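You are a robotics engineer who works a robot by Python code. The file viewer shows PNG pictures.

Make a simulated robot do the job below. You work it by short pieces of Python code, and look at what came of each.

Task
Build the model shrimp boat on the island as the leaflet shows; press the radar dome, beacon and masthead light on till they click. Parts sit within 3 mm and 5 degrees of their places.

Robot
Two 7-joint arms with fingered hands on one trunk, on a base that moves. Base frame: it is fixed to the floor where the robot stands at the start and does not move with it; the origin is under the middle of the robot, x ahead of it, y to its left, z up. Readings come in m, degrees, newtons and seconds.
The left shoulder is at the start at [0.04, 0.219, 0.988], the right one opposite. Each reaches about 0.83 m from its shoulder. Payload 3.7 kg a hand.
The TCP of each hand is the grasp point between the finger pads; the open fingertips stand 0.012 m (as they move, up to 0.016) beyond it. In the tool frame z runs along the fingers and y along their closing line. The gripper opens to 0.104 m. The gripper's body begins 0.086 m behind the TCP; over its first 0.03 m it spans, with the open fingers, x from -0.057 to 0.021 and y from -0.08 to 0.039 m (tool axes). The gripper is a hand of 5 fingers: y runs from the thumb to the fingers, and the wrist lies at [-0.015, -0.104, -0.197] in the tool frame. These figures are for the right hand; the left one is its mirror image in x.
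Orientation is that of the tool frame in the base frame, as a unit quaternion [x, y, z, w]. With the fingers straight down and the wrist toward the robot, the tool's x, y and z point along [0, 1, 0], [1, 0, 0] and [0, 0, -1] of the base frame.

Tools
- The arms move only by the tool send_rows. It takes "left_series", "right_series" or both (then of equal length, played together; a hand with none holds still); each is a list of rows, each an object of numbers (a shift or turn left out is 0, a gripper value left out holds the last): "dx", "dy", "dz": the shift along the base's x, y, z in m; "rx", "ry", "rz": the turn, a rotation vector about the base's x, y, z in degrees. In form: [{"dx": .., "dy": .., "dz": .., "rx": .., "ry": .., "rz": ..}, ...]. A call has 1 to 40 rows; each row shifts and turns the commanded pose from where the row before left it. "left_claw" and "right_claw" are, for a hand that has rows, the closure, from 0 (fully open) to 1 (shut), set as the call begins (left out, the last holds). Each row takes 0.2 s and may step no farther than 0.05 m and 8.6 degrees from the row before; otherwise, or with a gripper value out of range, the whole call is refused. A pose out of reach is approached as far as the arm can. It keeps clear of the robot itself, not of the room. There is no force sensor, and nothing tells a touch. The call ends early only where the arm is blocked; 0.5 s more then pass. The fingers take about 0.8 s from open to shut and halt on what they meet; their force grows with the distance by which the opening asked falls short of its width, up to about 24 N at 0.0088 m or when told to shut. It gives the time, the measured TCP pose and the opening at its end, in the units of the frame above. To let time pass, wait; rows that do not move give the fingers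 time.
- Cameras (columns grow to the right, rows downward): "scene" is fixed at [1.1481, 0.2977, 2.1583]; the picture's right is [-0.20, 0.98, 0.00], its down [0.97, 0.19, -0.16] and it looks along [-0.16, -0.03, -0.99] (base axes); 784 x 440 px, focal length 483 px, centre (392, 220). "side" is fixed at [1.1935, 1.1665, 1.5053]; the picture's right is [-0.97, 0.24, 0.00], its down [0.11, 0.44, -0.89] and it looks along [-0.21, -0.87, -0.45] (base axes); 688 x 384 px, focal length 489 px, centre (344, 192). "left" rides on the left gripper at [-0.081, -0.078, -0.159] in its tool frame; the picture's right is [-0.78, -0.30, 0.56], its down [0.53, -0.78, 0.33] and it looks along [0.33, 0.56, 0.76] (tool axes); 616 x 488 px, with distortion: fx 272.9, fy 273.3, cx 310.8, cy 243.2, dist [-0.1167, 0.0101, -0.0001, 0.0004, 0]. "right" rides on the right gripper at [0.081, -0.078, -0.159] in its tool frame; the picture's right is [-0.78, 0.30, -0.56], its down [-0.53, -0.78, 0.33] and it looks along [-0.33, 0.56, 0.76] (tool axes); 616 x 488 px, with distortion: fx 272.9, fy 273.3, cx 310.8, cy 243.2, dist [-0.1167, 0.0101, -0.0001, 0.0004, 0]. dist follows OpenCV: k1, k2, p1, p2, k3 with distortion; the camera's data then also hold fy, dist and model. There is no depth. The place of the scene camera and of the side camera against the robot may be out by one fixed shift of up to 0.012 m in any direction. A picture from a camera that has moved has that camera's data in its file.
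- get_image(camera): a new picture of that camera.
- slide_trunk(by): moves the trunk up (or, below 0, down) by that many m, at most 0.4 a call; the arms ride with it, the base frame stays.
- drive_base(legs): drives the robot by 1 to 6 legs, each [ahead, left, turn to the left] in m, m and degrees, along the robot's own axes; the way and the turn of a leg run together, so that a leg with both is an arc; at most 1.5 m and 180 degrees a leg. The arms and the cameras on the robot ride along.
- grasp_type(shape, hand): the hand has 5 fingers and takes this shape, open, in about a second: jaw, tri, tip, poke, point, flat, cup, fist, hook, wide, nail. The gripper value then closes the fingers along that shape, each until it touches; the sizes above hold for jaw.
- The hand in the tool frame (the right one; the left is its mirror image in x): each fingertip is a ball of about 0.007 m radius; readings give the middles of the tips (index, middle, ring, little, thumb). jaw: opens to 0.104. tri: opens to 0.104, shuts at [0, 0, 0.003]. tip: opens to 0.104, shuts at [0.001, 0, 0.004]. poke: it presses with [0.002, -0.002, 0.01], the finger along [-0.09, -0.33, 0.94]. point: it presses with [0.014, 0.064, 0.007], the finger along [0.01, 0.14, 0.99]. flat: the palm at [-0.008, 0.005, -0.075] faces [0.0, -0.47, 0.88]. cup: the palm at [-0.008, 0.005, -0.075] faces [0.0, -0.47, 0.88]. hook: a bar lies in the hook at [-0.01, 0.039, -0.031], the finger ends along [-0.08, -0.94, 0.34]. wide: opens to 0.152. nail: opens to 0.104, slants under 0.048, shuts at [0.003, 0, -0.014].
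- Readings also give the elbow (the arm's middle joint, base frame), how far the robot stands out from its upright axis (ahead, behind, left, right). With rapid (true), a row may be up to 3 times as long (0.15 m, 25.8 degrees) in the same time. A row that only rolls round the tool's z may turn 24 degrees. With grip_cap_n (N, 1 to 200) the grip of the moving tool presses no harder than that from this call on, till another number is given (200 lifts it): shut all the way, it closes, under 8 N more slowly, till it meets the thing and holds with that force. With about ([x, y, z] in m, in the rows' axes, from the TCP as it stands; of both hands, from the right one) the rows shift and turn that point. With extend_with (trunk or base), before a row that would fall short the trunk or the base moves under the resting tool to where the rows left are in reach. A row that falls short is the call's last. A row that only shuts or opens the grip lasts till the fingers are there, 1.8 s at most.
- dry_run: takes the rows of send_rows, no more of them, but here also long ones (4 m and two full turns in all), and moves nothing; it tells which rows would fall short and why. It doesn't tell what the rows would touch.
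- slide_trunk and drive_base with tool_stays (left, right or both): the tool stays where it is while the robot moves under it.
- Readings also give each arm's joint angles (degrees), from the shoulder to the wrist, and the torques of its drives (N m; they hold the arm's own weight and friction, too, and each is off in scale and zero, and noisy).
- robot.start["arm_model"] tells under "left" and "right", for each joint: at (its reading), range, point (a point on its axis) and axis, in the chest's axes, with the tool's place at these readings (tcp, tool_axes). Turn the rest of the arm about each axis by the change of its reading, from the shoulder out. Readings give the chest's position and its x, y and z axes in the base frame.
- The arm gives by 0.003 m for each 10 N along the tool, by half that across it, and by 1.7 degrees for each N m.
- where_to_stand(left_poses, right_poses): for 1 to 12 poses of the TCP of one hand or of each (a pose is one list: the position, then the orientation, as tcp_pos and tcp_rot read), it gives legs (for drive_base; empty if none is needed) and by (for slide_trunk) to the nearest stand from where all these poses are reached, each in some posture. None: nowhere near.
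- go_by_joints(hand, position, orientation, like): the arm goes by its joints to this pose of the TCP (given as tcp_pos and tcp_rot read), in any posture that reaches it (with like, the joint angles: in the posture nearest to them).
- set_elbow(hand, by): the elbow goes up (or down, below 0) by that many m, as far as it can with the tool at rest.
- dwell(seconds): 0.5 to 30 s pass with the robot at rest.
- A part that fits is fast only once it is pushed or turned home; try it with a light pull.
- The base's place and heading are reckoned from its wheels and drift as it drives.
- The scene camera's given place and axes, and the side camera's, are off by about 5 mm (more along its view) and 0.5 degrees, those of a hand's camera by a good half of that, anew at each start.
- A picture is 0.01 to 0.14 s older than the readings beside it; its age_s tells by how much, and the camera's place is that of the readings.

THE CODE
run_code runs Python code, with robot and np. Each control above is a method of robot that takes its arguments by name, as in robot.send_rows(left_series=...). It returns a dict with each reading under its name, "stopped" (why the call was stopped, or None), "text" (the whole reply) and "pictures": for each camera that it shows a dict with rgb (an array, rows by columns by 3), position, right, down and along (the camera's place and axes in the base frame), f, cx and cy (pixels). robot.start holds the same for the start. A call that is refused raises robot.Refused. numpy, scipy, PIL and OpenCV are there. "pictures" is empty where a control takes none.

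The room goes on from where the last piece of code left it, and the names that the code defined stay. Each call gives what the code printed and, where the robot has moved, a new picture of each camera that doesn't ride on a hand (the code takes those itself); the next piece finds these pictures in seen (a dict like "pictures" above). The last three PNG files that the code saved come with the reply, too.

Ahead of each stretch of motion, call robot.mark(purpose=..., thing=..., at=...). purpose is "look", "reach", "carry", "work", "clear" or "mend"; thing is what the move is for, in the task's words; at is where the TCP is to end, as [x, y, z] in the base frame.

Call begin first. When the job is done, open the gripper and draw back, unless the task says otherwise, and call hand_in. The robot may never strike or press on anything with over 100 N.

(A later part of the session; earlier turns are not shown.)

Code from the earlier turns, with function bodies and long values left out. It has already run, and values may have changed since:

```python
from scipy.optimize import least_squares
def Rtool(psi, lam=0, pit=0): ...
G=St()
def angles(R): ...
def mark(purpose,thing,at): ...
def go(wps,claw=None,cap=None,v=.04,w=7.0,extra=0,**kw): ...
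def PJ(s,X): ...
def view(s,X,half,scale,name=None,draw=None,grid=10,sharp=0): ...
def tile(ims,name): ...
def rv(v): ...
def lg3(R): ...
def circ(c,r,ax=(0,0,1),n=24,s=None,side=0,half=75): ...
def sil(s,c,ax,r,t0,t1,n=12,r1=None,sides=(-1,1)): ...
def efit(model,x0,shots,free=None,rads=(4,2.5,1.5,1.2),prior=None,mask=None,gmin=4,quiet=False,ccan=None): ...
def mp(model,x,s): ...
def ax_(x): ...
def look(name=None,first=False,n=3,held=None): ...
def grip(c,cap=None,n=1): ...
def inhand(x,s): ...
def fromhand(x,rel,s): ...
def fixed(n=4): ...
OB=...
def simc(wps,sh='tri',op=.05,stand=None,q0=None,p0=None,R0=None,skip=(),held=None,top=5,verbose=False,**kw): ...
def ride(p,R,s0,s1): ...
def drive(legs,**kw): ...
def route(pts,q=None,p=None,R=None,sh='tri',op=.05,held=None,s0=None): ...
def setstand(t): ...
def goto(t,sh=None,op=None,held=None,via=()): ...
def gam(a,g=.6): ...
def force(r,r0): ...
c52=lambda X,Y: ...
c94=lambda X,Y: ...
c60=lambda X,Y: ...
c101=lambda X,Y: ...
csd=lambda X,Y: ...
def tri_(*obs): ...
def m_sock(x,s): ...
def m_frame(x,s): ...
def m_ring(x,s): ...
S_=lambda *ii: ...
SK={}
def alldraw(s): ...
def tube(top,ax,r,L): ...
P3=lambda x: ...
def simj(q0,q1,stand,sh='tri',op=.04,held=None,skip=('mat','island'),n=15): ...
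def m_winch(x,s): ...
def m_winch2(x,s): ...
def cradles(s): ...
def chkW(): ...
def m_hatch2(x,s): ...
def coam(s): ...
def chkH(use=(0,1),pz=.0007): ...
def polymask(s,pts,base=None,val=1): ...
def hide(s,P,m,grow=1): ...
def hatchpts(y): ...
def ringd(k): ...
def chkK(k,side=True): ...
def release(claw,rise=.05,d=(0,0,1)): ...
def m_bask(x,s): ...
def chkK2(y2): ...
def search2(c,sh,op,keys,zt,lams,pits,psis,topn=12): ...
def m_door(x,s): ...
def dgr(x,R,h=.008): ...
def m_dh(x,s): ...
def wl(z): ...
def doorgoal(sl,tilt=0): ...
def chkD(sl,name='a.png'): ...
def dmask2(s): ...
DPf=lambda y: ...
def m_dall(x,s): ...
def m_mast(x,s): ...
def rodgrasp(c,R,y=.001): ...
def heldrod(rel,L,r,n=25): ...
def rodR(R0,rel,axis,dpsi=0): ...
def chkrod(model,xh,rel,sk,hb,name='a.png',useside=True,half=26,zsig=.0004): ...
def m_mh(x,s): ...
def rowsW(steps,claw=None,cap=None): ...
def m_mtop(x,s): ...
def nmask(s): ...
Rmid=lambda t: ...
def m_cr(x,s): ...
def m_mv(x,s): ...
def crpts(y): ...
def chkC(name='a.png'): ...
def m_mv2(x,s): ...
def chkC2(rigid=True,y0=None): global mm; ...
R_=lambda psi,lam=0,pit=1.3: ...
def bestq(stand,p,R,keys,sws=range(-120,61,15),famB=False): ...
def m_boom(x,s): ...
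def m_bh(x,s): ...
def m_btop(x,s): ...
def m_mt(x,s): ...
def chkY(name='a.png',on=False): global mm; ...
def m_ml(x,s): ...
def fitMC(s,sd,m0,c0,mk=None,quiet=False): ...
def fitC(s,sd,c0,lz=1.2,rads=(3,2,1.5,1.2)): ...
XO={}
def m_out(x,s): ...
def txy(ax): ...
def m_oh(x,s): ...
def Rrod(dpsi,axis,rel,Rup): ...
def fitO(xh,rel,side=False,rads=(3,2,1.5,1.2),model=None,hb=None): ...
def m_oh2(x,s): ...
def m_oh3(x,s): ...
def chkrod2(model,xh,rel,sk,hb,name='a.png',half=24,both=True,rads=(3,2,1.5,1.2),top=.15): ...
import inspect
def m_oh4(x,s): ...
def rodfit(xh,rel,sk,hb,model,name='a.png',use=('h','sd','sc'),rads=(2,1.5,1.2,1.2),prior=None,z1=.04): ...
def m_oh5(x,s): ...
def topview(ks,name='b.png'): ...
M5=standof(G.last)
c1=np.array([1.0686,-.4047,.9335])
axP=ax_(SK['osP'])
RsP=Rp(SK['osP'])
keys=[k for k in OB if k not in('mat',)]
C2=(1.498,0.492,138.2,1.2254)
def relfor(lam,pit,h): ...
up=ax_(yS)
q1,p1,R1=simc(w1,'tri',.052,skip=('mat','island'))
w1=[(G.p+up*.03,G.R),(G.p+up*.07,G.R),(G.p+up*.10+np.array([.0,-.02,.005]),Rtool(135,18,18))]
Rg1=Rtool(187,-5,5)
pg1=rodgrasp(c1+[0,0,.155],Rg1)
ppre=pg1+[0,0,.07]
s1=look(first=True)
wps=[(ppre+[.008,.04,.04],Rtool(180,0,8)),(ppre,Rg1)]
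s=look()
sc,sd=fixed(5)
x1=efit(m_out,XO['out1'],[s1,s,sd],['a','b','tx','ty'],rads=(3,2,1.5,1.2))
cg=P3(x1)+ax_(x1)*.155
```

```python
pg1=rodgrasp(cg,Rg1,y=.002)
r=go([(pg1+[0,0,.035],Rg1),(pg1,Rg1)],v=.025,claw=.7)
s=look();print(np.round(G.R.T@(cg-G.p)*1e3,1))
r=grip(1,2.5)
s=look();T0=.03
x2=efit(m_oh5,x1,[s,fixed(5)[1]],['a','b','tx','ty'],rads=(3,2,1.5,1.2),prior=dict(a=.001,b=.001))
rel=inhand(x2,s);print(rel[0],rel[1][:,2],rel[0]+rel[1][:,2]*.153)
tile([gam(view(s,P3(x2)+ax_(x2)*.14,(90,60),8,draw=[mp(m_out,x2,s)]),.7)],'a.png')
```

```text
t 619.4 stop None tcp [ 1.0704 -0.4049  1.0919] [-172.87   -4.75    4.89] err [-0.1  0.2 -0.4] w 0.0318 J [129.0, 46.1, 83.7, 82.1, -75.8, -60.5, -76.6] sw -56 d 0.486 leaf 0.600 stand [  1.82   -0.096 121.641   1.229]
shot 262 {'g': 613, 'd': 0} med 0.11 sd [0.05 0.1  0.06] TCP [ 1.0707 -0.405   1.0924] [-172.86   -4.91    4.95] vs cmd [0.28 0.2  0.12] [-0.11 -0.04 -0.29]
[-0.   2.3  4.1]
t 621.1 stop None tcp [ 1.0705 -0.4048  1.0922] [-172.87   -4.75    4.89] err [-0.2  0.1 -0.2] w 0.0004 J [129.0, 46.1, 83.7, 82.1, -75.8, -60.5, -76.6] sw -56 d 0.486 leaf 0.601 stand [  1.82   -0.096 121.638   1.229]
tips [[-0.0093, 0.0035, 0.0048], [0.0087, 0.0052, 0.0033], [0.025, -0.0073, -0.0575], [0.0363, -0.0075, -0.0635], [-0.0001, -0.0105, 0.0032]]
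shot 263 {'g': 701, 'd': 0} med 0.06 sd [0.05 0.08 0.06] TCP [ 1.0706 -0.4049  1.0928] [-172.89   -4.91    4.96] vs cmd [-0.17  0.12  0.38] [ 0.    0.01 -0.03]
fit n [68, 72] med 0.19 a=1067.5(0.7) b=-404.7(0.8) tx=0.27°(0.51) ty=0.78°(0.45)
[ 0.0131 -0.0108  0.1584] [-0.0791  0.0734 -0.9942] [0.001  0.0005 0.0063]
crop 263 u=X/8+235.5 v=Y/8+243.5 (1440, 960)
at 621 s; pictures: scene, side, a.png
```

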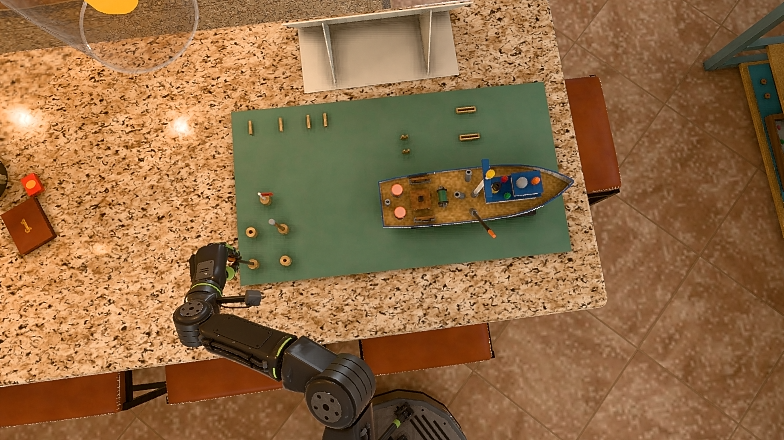

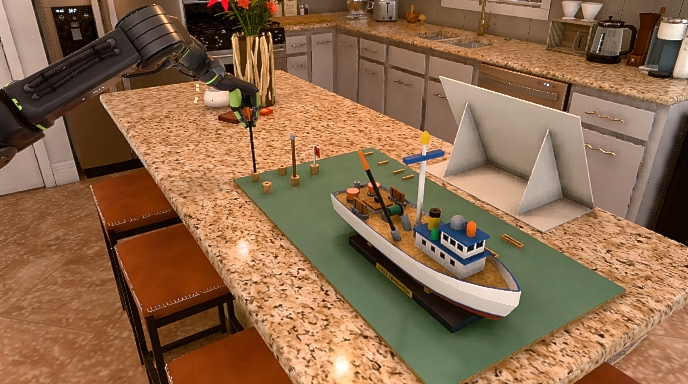

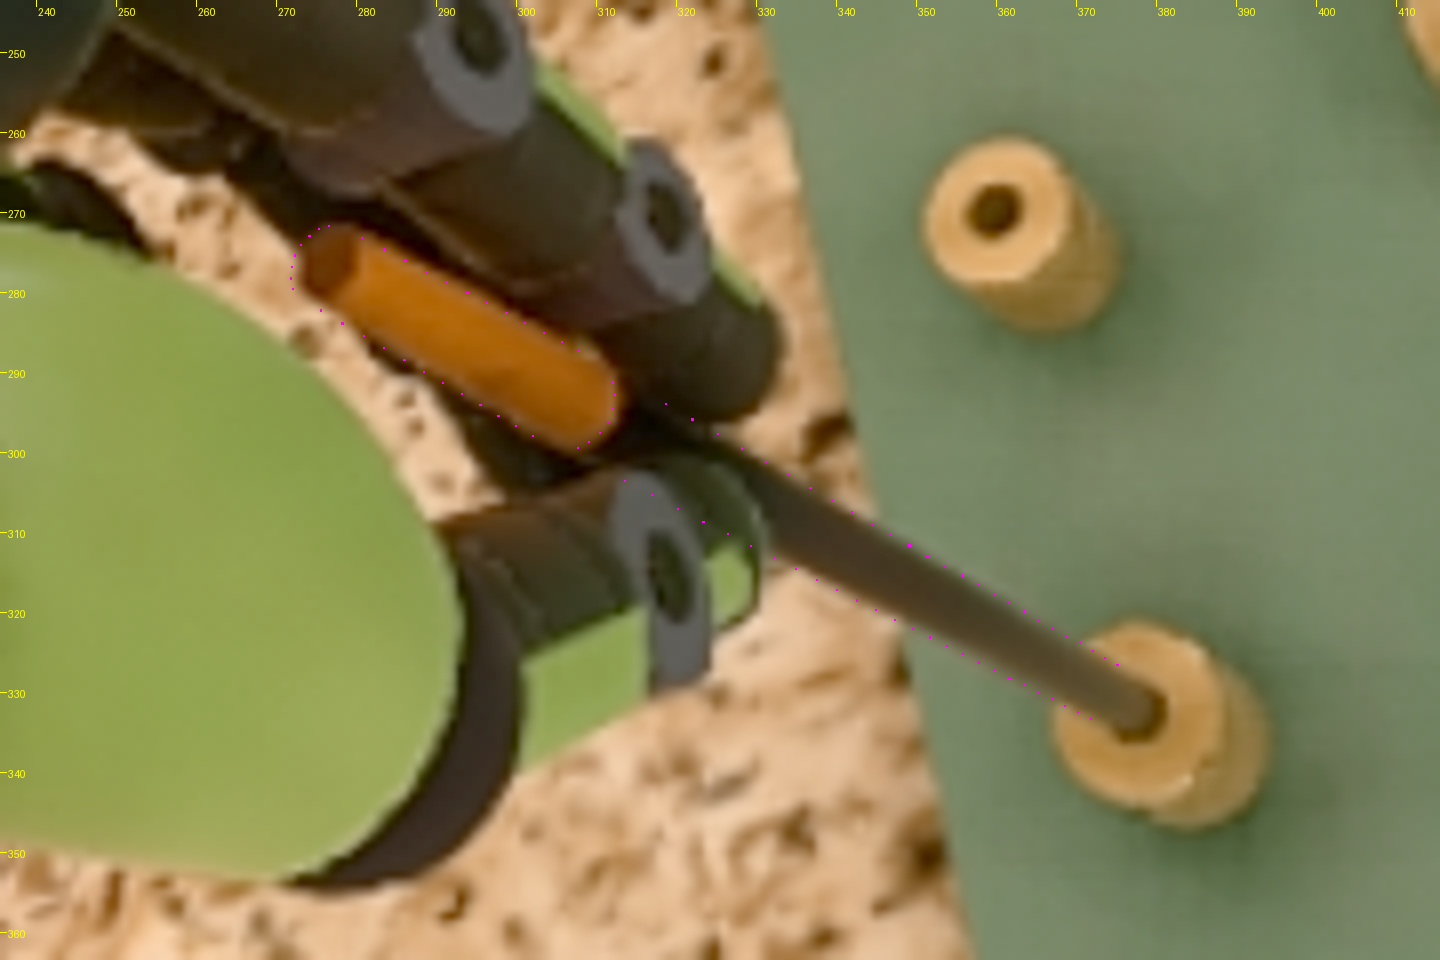

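```python
mark('carry','outrigger',[.869,.143,1.171])
r=rowsW([[0,0,.003],[0,0,.007],[0,0,.01],[0,0,.012],[0,0,.02],[0,0,.035],[0,0,.04],[0,0,.035],[0,0,.018]])
rel1=(rel[0],rel[1]);hb1=np.array([rel[0]+rel[1]@[.0043*np.cos(t),.0043*np.sin(t),z] for t in np.arange(8)*np.pi/4 for z in (0,.15)])
s=look(held=hb1);sc,sd=fixed(6);y0=fromhand(x2,rel1,s);y0['yaw']=0
def m_o1(x,s):
    ax=ax_(x);c=P3(x);L=.2035;h=L-.0348
    if 'dist' in s: return sil(s,c,ax,x['r'],.008,.11,30)+[circ(c,x['r'],ax,24,s,1,80)]+sil(s,c,ax,.004,h+.003,L-.002,12,r1=.00306)+[circ(c+ax*L,.00306,ax,16,s,-1,60),circ(c+ax*h,.004,ax,14,s,1,50)]
    if s['id'].startswith('side'): return sil(s,c,ax,x['r'],.006,.13,36)+[circ(c,x['r'],ax,14,s,1,55)]
    return sil(s,c,ax,x['r'],.008,.055,12)
y=efit(m_o1,y0,[s,sd],['a','b','z','tx','ty'],rads=(3,2,1.5,1.2),prior=dict(z=.002))
r_=inhand(y,s);print(r_[0],r_[1][:,2],r_[0]+r_[1][:,2]*.153, G.last['left_fingertips'])
tile([gam(view(s,P3(y)+ax_(y)*.13,(70,50),8,draw=[mp(m_o1,y,s)]),.7),gam(view(sd,P3(y)+ax_(y)*.1,(20,45),9,draw=[mp(m_o1,y,sd)]),.7)],'a.png')
```

```text
t 623.4 stop None tcp [ 1.0704 -0.4054  1.2718] [-172.88   -4.75    4.89] err [-0.2 -0.6 -1. ] w 0.0004 J [140.3, 41.7, 59.8, 64.6, -88.8, -76.1, -53.7] sw -64 d 0.537 leaf 0.649 stand [  1.821  -0.096 121.629   1.229]
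shot 264 {'g': 614, 'd': 0} med 0.07 sd [0.11 0.13 0.09] TCP [ 1.0696 -0.4053  1.2718] [-172.84   -4.92    4.88] vs cmd [-0.98 -0.38 -0.99] [ 0.02 -0.08  0.05]
fit n [80, 71] med 0.32 a=1066.0(0.2) b=-404.4(0.3) z=1109.9(0.5) tx=0.93°(0.11) ty=1.21°(0.09)
[ 0.0126 -0.0103  0.1611] [-0.067   0.066  -0.9956] [ 0.0023 -0.0002  0.0088] [[-0.0091, 0.0027, 0.0043], [0.0094, 0.0041, 0.004], [0.0252, -0.0069, -0.0609], [0.0372, -0.0068, -0.0649], [-0.0001, -0.0105, 0.0032]]
crop 264 u=X/8+262.5 v=Y/8+258.5 (1120, 800)
crop side* u=X/9+225.5 v=Y/9+32.5 (360, 810)
at 623 s; pictures: scene, side, a.png
```

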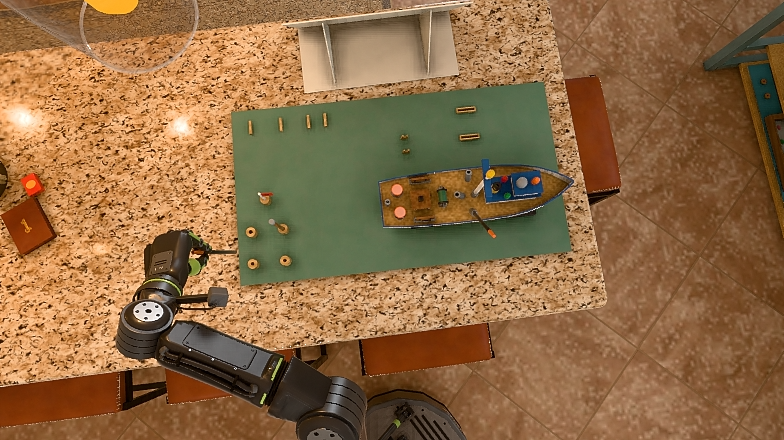

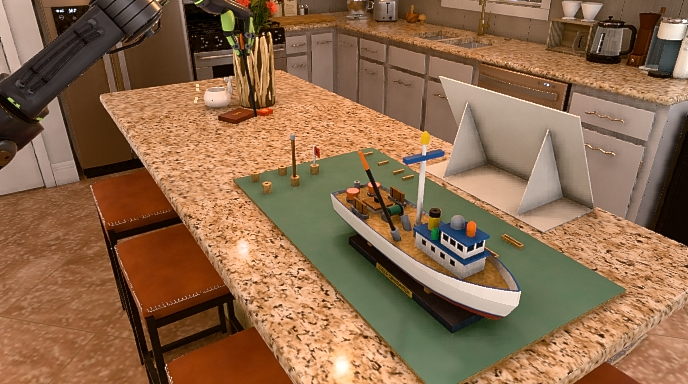

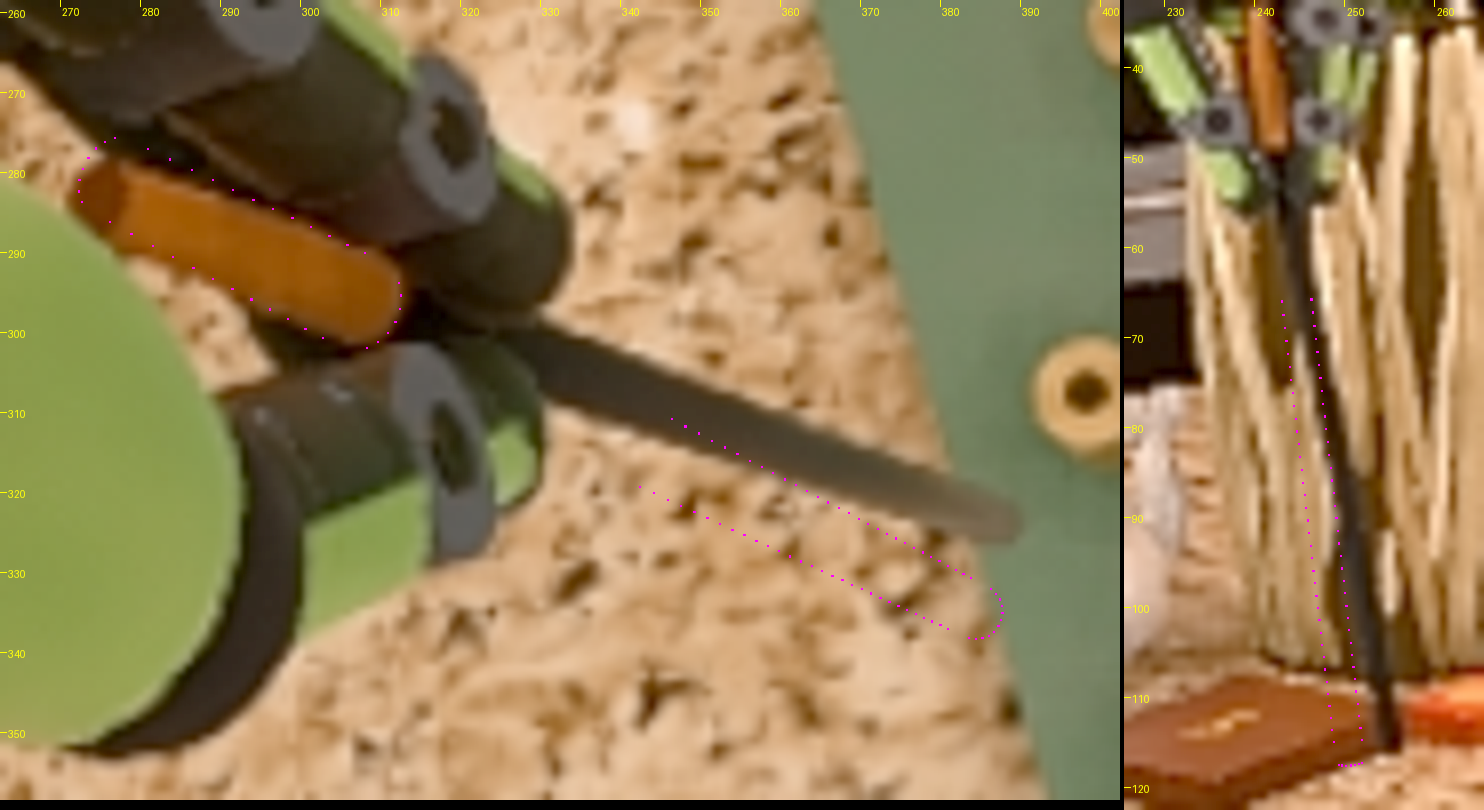

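```python
def seedrod(x,foot,top):
    ax=(top-foot)/np.linalg.norm(top-foot);k=np.cross([0,0,1],ax);an=np.arcsin(np.linalg.norm(k));k=k/(np.linalg.norm(k)+1e-12)*an
    y=dict(x);y.update(a=foot[0],b=foot[1],z=foot[2],tx=k[0],ty=k[1],yaw=0);return y
def tri2(obs):
    X0=P3(y0)
    return least_squares(lambda X:np.concatenate([PJ(q,X)[0]-uv for q,uv in obs]),X0).x
ft=tri2([(s,(386.5,323)),(sd,(255,115.5))]);gp=G.p+G.R@[0.0005,0,.004]
y=efit(m_o1,seedrod(y0,ft,gp),[s,sd],['a','b','z','tx','ty'],rads=(3,2,1.5,1.2),prior=dict(z=.003))
r_=inhand(y,s);print(r_[0],r_[1][:,2],r_[0]+r_[1][:,2]*.153)
tile([gam(view(s,P3(y)+ax_(y)*.13,(70,50),8,draw=[mp(m_o1,y,s)]),.7),gam(view(sd,P3(y)+ax_(y)*.1,(20,45),9,draw=[mp(m_o1,y,sd)]),.7)],'a.png')
rel1=r_;xh1=dict(y);OB.pop('out1',None)
def hbfor(rel,L=.15,r=.0043): return np.array([rel[0]+rel[1]@[r*np.cos(t),r*np.sin(t),z] for t in np.arange(8)*np.pi/4 for z in (0,L)])
hb1=hbfor(rel1);held1=heldrod(rel1,.2035,.004)
route([(1.70,.37,131),C2[:3]],held=held1,op=.0)
```

```text
fit n [111, 77] med 0.20 a=1055.5(0.2) b=-396.9(0.2) z=1113.2(0.5) tx=2.97°(0.08) ty=5.01°(0.07)
[ 0.0036 -0.0006  0.1594] [-0.0237  0.0047 -0.9997] [-0.      0.0001  0.0065]
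crop 264 u=X/8+263.5 v=Y/8+254.5 (1120, 800)
crop side* u=X/9+227.5 v=Y/9+31.5 (360, 810)
[ 0.447 -0.179  9.365] base centre to st1 0.303 | arm ('boomcap', 'held') 63 hand ends [ 1.01 -0.06  1.27]
[0.229 0.058 7.2  ] base centre to isl 0.240 | arm ('fs', 'held') 69 hand ends [ 0.87 -0.02  1.27]
at 623 s; pictures: a.png
```

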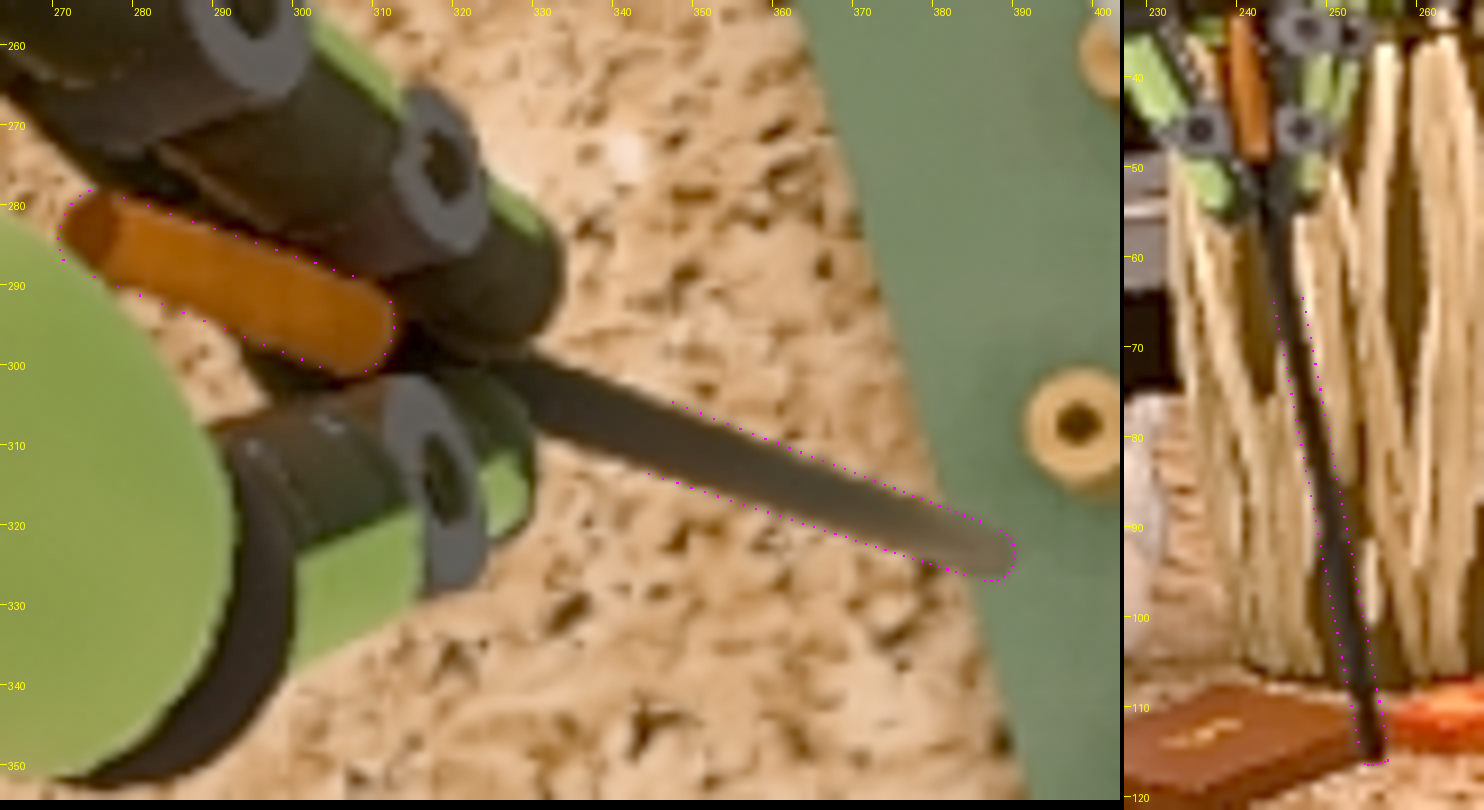

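```python
C2b=(1.512,0.506,138.2)
r=goto(C2b,via=[(1.70,.37,131)],held=held1,op=.001)
s=look(first=True,held=hb1);sc,sd=fixed(6);y0=fromhand(xh1,rel1,s);y0['yaw']=0
y=efit(m_o1,y0,[s,sd],['a','b','z','tx','ty'],rads=(3,2,1.5,1.2),prior=dict(z=.002))
r_=inhand(y,s);print(r_[0],r_[1][:,2],r_[0]+r_[1][:,2]*.153, G.last['left_fingertips'])
tile([gam(view(s,P3(y)+ax_(y)*.13,(70,50),8,draw=[mp(m_o1,y,s)]),.7),gam(view(sd,P3(y)+ax_(y)*.1,(20,45),9,draw=[mp(m_o1,y,sd)]),.7)],'a.png')
```

```text
[ 0.447 -0.179  9.365] base centre to st1 0.303 | arm ('boomcap', 'held') 63 hand ends [ 1.01 -0.06  1.27]
[0.229 0.038 7.2  ] base centre to isl 0.255 | arm ('door1', 'held') 69 hand ends [ 0.88 -0.    1.27]
drive t 628.4 None 
t 628.4 stop None tcp [ 0.8886 -0.0294  1.2723] [-156.05   -4.82    4.89] err [0. 0. 0.] w 0.0004 J [140.3, 41.7, 59.8, 64.6, -88.7, -76.0, -53.7] sw -64 d 0.537 leaf 0.472 stand [  1.522   0.482 138.635   1.228]
shot 265 {'g': 189, 'd': 65} med 0.09 sd [0.28 0.26 0.17] TCP [ 0.8812 -0.0109  1.2717] [-156.22   -4.82    4.85] vs cmd [ 1.36 -2.98 -0.62] [ 0.02 -0.04 -0.16]
fit n [111, 62] med 0.20 a=865.3(0.1) b=-7.1(0.2) z=1112.9(0.4) tx=1.37°(0.09) ty=5.60°(0.05)
[ 0.0036 -0.0005  0.1595] [-0.023   0.0046 -0.9997] [0.0001 0.0002 0.0066] [[-0.0091, 0.0027, 0.0043], [0.0094, 0.0041, 0.004], [0.0252, -0.0069, -0.0609], [0.0372, -0.0068, -0.0649], [-0.0001, -0.0105, 0.0032]]
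crop 265 u=X/8+263.5 v=Y/8+254.5 (1120, 800)
crop side* u=X/9+387.5 v=Y/9+58.5 (360, 810)
at 628 s; pictures: scene, side, a.png
```

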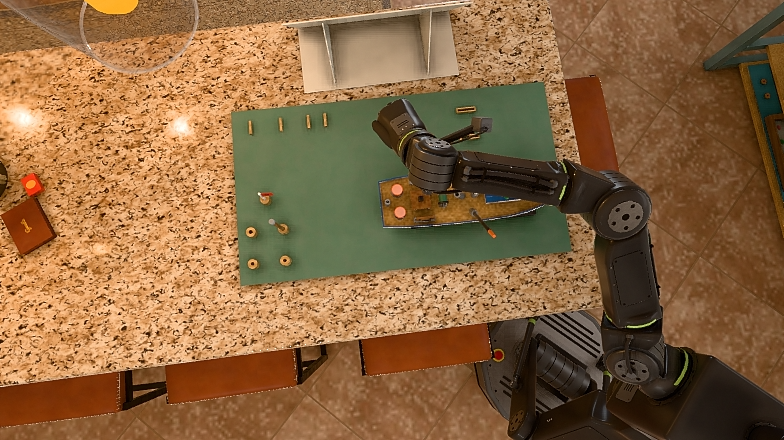

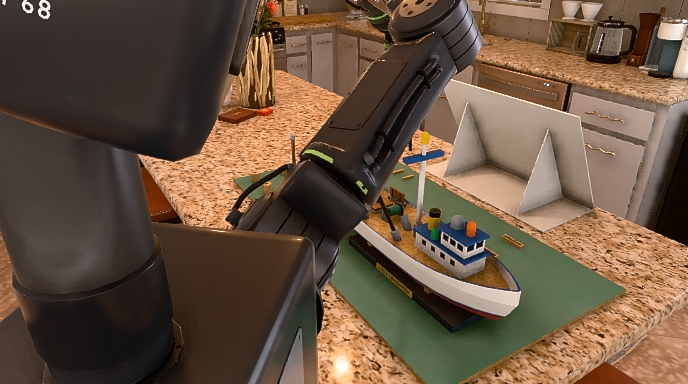

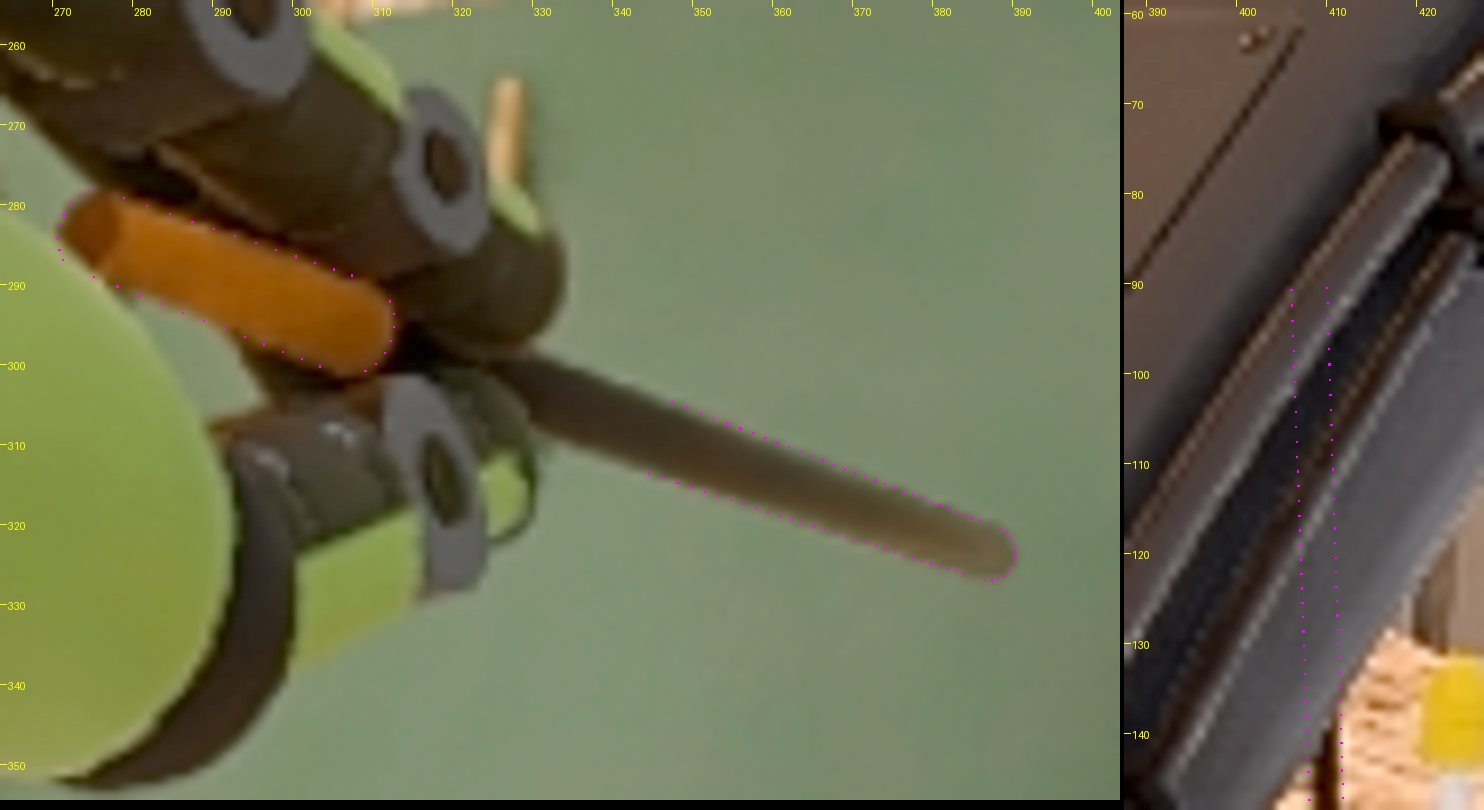

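```python
Rn=rodR(Rtool(190,0,-22),rel1,axP);print(angles(Rn))
pn=P3(SK['osP'])+axP*.009-Rn@rel1[0];print(pn)
Rm=rv(lg3(Rn@G.R.T)*.6)@G.R
wps=[(np.array([.855,.085,1.265]),Rm),(pn+axP*.04,Rn),(pn+axP*.012,Rn),(pn,Rn)]
simc(wps,'tri',.001,skip=('mat','island'),held=held1,v=.03,verbose=True)
```

```text
[-170.04    2.35  -21.43]
[0.8562 0.1428 1.1987]
0 [0.877 0.004 1.272] [138.  41.  61.  63. -90. -77. -52.] -66
1 [0.869 0.033 1.27 ] [135.  39.  63.  61. -93. -80. -49.] -69
2 [0.861 0.061 1.268] [132.  38.  64.  58. -96. -84. -47.] -72
3 [0.854 0.088 1.265] [129.  37.  65.  55. -98. -87. -44.] -74
4 [0.846 0.121 1.255] [ 126.   36.   67.   53. -100.  -91.  -42.] -77
5 [0.841 0.142 1.238] [ 123.   36.   69.   50. -101.  -93.  -41.] -79
6 [0.851 0.143 1.212] [ 119.   34.   72.   57. -100.  -91.  -46.] -79
7 [0.856 0.143 1.199] [ 118.   32.   73.   61. -100.  -90.  -48.] -79
rows 8 margin [ 32.  55.  74.  48.  63.  22. 120.] dmax 0.570 end q [ 118.   32.   73.   61. -100.  -90.  -48.] sw -79 | os2/held@7 9.0 hull/held@7 24.1 cabin/held@7 34.4 ms/held@7 44.7 mast/held@7 46.6
at 628 s; pictures: none, as the robot has not moved
```

```python
Rn=rodR(Rtool(200,7,-21),rel1,axP);print(angles(Rn))
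pn=P3(SK['osP'])+axP*.009-Rn@rel1[0];print(pn)
Rm=rv(lg3(Rn@G.R.T)*.55)@G.R
wps=[(np.array([.86,.085,1.255]),Rm),(pn+axP*.028,Rn),(pn+axP*.010,Rn),(pn,Rn)]
simc(wps,'tri',.001,skip=('mat','island'),held=held1,v=.025)
r=go(wps,v=.025)
y,s,sd,sc=rodfit(xh1,rel1,'osP',hb1,m_o1,use=('h',))
```

```text
[-157.42    6.91  -20.19]
[0.8562 0.1428 1.1987]
rows 9 margin [ 33.  53.  75.  56.  62.  26. 120.] dmax 0.553 end q [ 114.   30.   72.   64. -102.  -87.  -38.] sw -84 | os2/held@8 9.0 hull/held@8 24.1 cabin/held@8 34.4 ms/held@8 44.7 mast/held@8 46.6
t 631.1 stop None tcp [0.8575 0.1429 1.1993] [-157.45    6.96  -20.15] err [1.3 0.1 0.6] w 0.0004 J [113.9, 29.5, 70.3, 65.7, -100.7, -87.6, -39.3] sw -85 d 0.534 leaf 0.344 stand [  1.516   0.498 138.452   1.227]
shot 266 {'g': 622, 'd': 26} med 0.15 sd [0.1  0.06 0.04] TCP [0.8591 0.1427 1.1991] [-157.43    6.94  -20.11] vs cmd [ 2.93 -0.06  0.47] [-0.05  0.06 -0.01]
fit n [109] med 0.18 a=917.3(0.3) b=142.5(0.3) z=1049.8(1.0) tx=0.11°(0.17) ty=-21.47°(0.09)
fit n [25] med 0.11 a=919.5(0.2) b=143.1(0.4)
in hand [  3.2   1.  160.2] was [  3.6  -0.6 159.4]
rigid foot vs socket: map [ 2.74 -0.22  8.34] seen [ 2.4  -0.45  8.48] tilt [0.06 0.06]
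fit   foot vs socket: map [ 1.11 -0.42  7.53] seen [ 0.76 -0.65  7.67] tilt [ 0.53 -0.1 ]
crop 266 u=X/15+362.5 v=Y/15+295.5 (780, 780)
crop side* u=X/12+425.5 v=Y/12+161.5 (384, 792)
crop scene* u=X/15+453.5 v=Y/15+140.5 (420, 780)
at 631 s; pictures: scene, side, a.png
```

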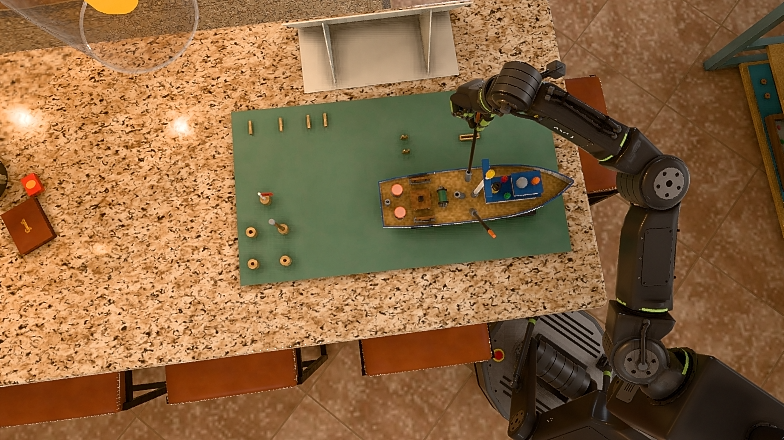

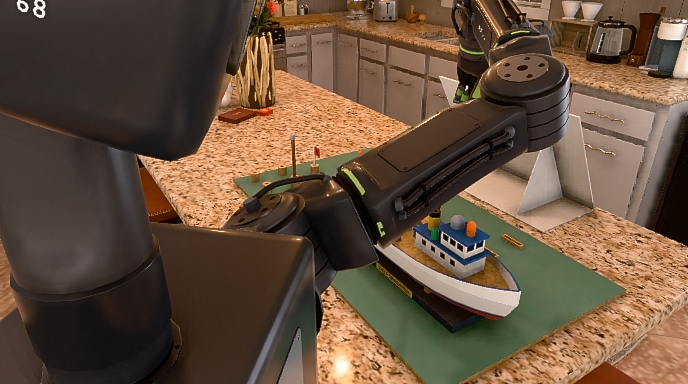

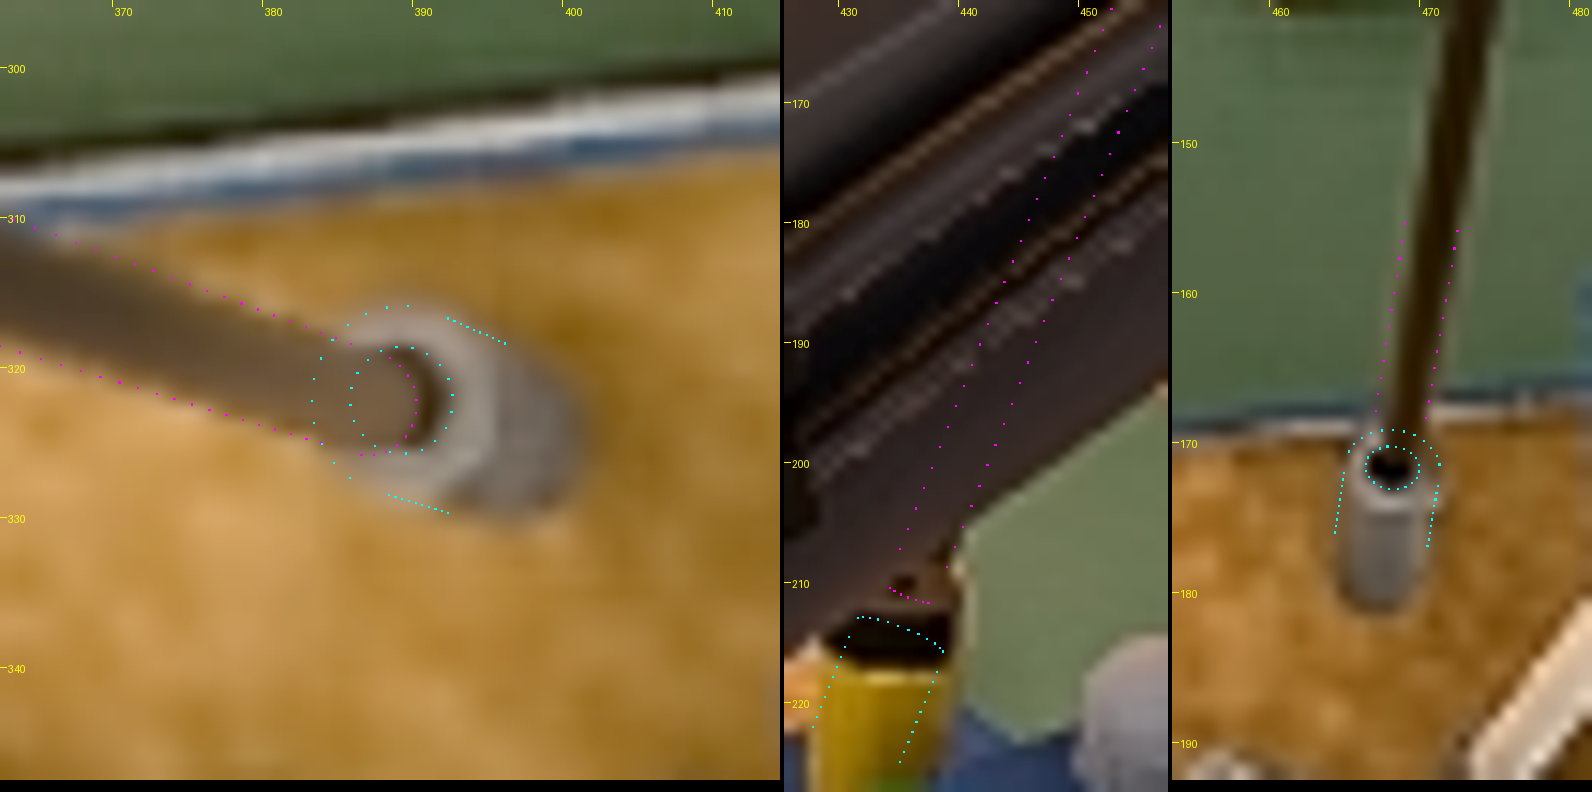

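```python
def m_o2(x,s):
    ax=ax_(x);c=P3(x);L=.2035;h=L-.0348
    if 'dist' in s: return sil(s,c,ax,x['r'],T0+.006,.11,30)+([circ(c,x['r'],ax,24,s,1,80)] if T0<=0 else [])+sil(s,c,ax,.004,h+.003,L-.002,12,r1=.00306)+[circ(c+ax*L,.00306,ax,16,s,-1,60),circ(c+ax*h,.004,ax,14,s,1,50)]
    return sil(s,c,ax,x['r'],T0+.008,.125,30)
T0=0
y2=efit(m_o2,y,[s,sc],['a','b','z','tx','ty'],rads=(1.5,1.2,1.2),prior=dict(a=.004,b=.004,z=.002))
fs_=efit(m_sock,SK['osP'],[sc],['a','b'],rads=(1.2,1.),prior=dict(a=.002,b=.002))
print(np.round(RsP.T@(P3(y2)-P3(SK['osP']))*1e3,2),np.round(np.degrees(RsP.T@ax_(y2))[:2],2),inhand(y2,s)[0])
tile([gam(view(s,P3(y2)+ax_(y2)*.13,(75,45),7,draw=[mp(m_o2,y2,s),mp(m_sock,SK['osP'],s)]),.7),gam(view(sc,P3(y2)+ax_(y2)*.06,(18,36),11,draw=[mp(m_o2,y2,sc),mp(m_sock,SK['osP'],sc)]),.7)],'a.png')
```

```text
fit n [109, 60] med 0.21 a=917.0(0.2) b=142.9(0.2) z=1051.0(0.4) tx=-0.07°(0.10) ty=-21.39°(0.05)
fit n [47] med 0.14 a=919.1(0.4) b=143.3(0.3)
[ 1.26 -0.04  8.74] [0.61 0.07] [0.0029 0.0007 0.159 ]
crop 266 u=X/7+258.5 v=Y/7+258.5 (1050, 630)
crop scene* u=X/11+452.5 v=Y/11+116.5 (396, 792)
at 631 s; pictures: a.png
```

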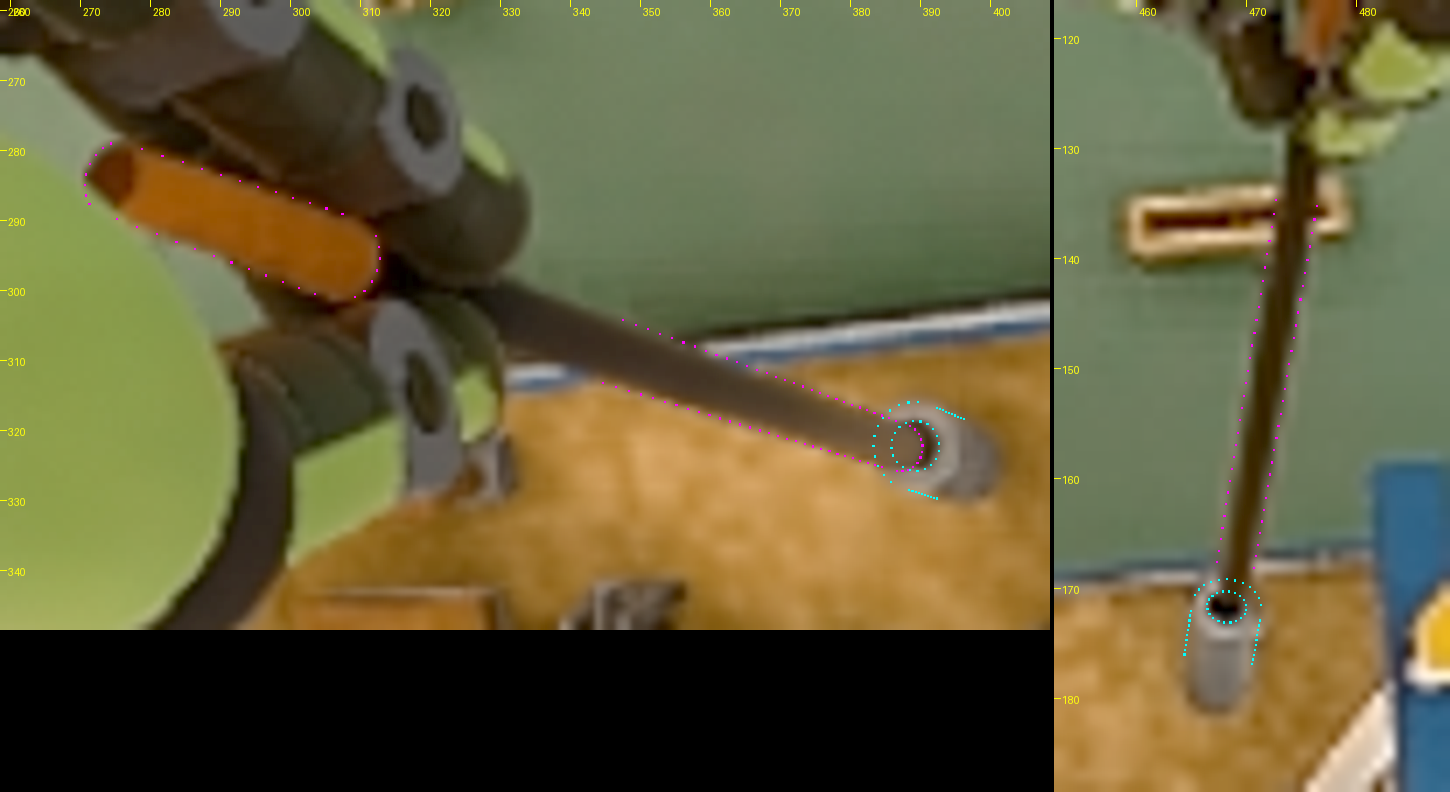

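```python
rel1=inhand(y2,s);xh1=dict(y2);hb1=hbfor(rel1)
d=RsP@np.array([-.0009,.0003,-.0066])
r=rowsW([d*.35,d*.35,d*.2,d*.1])
y,s,sd,sc=rodfit(xh1,rel1,'osP',hb1,m_o2,use=('h','sc'),rads=(1.5,1.2,1.),prior=dict(a=.002,b=.002,z=.0005,tx=.02,ty=.02))
```

```text
t 632.3 stop None tcp [0.8589 0.1438 1.1925] [-157.48    7.01  -20.05] err [-1.9  0.8 -0.2] w 0.0004 J [113.1, 29.1, 71.0, 67.0, -100.2, -87.1, -40.0] sw -85 d 0.531 leaf 0.342 stand [  1.517   0.498 138.419   1.227]
shot 267 {'g': 665, 'd': 33} med 0.11 sd [0.08 0.05 0.03] TCP [0.8604 0.1433 1.1929] [-157.45    6.96  -20.1 ] vs cmd [-0.39  0.3   0.21] [-0.03  0.01 -0.03]
fit n [111, 60] med 0.21 a=918.4(0.2) b=143.6(0.2) z=1044.7(0.4) tx=-0.01°(0.13) ty=-21.44°(0.06)
fit n [24] med 0.14 a=919.5(0.4) b=144.1(1.0)
in hand [  2.7   0.5 159.1] was [  2.9   0.7 159. ]
rigid foot vs socket: map [0.06 0.46 2.48] seen [-0.33 -0.74  2.64] tilt [0.61 0.1 ]
fit   foot vs socket: map [0.2  0.69 2.38] seen [-0.2  -0.52  2.54] tilt [0.56 0.01]
crop 267 u=X/15+360.5 v=Y/15+295.5 (780, 780)
crop side* u=X/12+425.5 v=Y/12+161.5 (384, 792)
crop scene* u=X/15+453.5 v=Y/15+140.5 (420, 780)
at 632 s; pictures: scene, side, a.png
```

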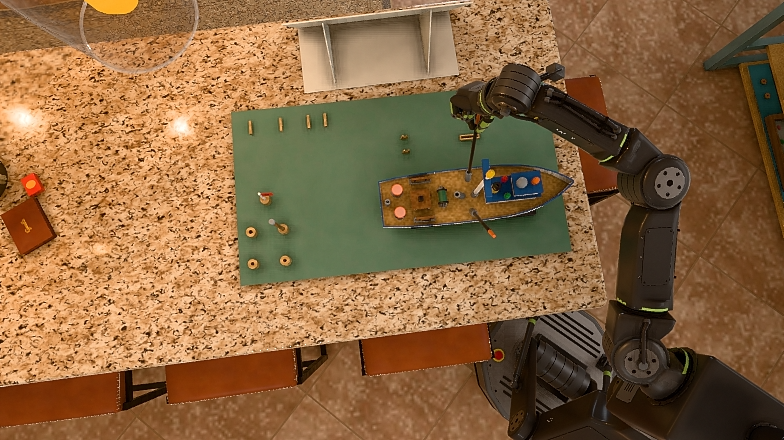

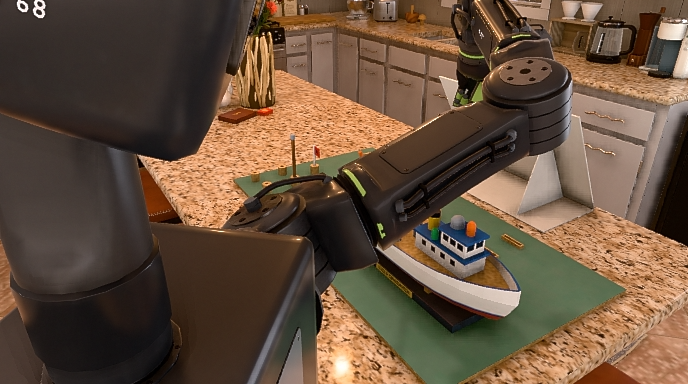

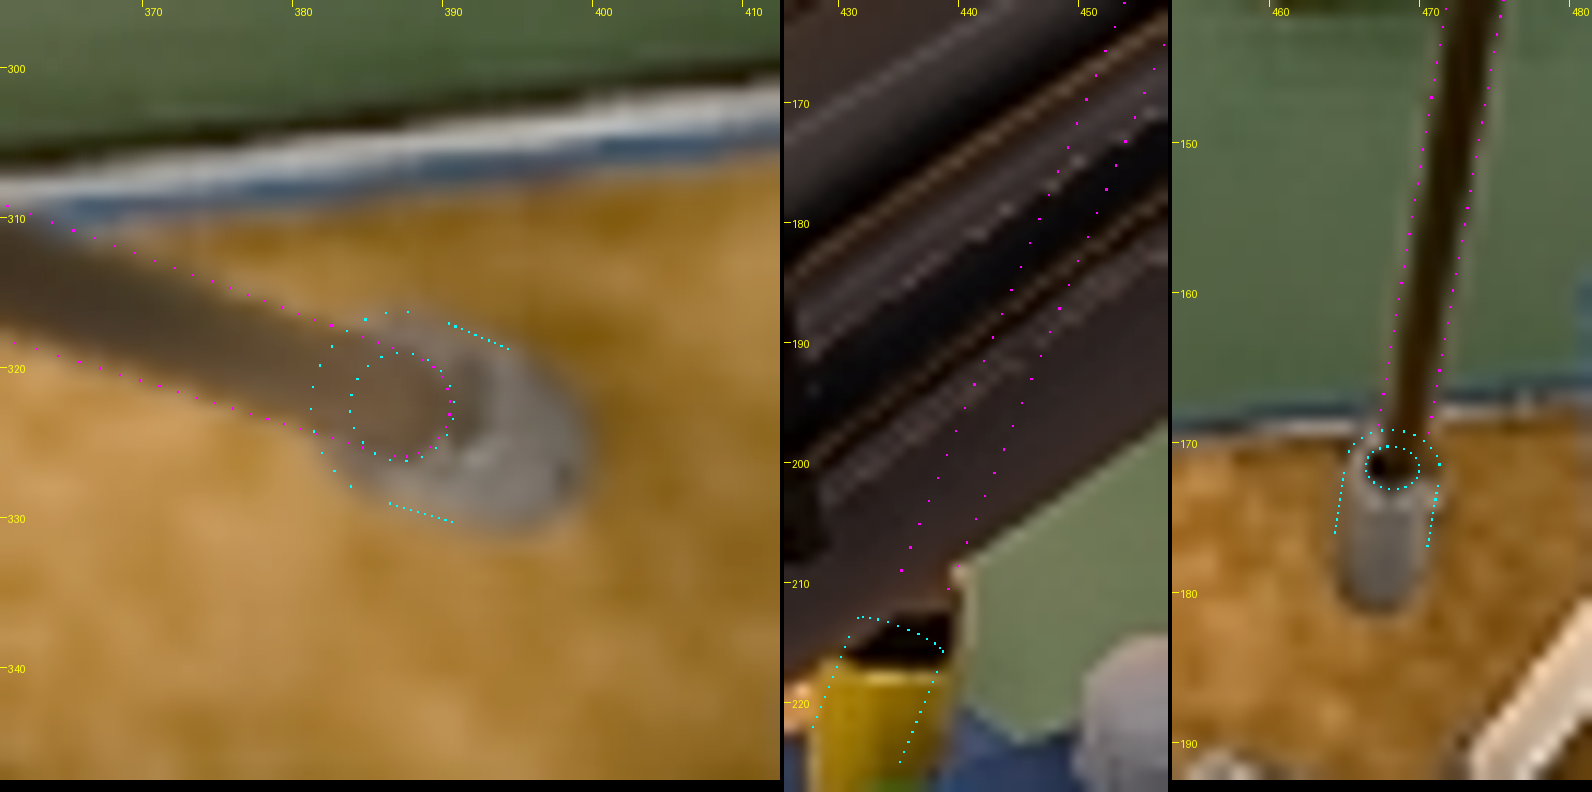

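```python
r0=G.last
r=rowsW([RsP@np.array([0.0001,-.0003,-.0008])]+[-axP*.001]*6);print(force(r,r0))
T0=.005
y,s,sd,sc=rodfit(xh1,rel1,'osP',hb1,m_o2,use=('h','sc'),rads=(2,1.5,1.2,1.),prior=dict(a=.002,b=.002,z=.003,tx=.02,ty=.02))
tile([gam(view(s,P3(y)+ax_(y)*.13,(75,45),9,draw=[mp(m_o2,y,s),mp(m_sock,SK['osP'],s)]),.7)],'b.png')
```

```text
t 633.9 stop None tcp [0.8609 0.1429 1.1858] [-157.49    7.01  -20.05] err [-2.1 -0.2 -0.8] w 0.0004 J [112.4, 28.7, 71.5, 68.7, -99.8, -86.5, -41.0] sw -85 d 0.526 leaf 0.341 stand [  1.518   0.498 138.414   1.227]
(array([ 0.5,  1.2, -0.8]), np.float64(-0.7))
shot 268 {'g': 654, 'd': 40} med 0.12 sd [0.08 0.05 0.03] TCP [0.863  0.1434 1.1869] [-157.46    6.92  -20.1 ] vs cmd [-0.06  0.31  0.25] [ 0.04  0.02 -0.  ]
fit n [95, 60] med 0.19 a=920.7(0.5) b=143.2(0.5) z=1038.2(0.7) tx=-0.07°(0.34) ty=-21.32°(0.14)
fit n [24] med 0.13 a=919.0(0.3) b=143.0(0.5)
in hand [  3.    1.1 159.5] was [  2.9   0.7 159. ]
rigid foot vs socket: map [ 0.14  0.58 -4.06] seen [ 0.19  0.51 -4.08] tilt [0.63 0.07]
fit   foot vs socket: map [-0.12  0.33 -4.51] seen [-0.08  0.27 -4.53] tilt [0.68 0.07]
crop 268 u=X/15+358.5 v=Y/15+294.5 (780, 780)
crop side* u=X/12+425.5 v=Y/12+161.5 (384, 792)
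crop scene* u=X/15+453.5 v=Y/15+140.5 (420, 780)
crop 268 u=X/9+258.5 v=Y/9+258.5 (1350, 810)
at 634 s; pictures: scene, side, a.png, b.png
```

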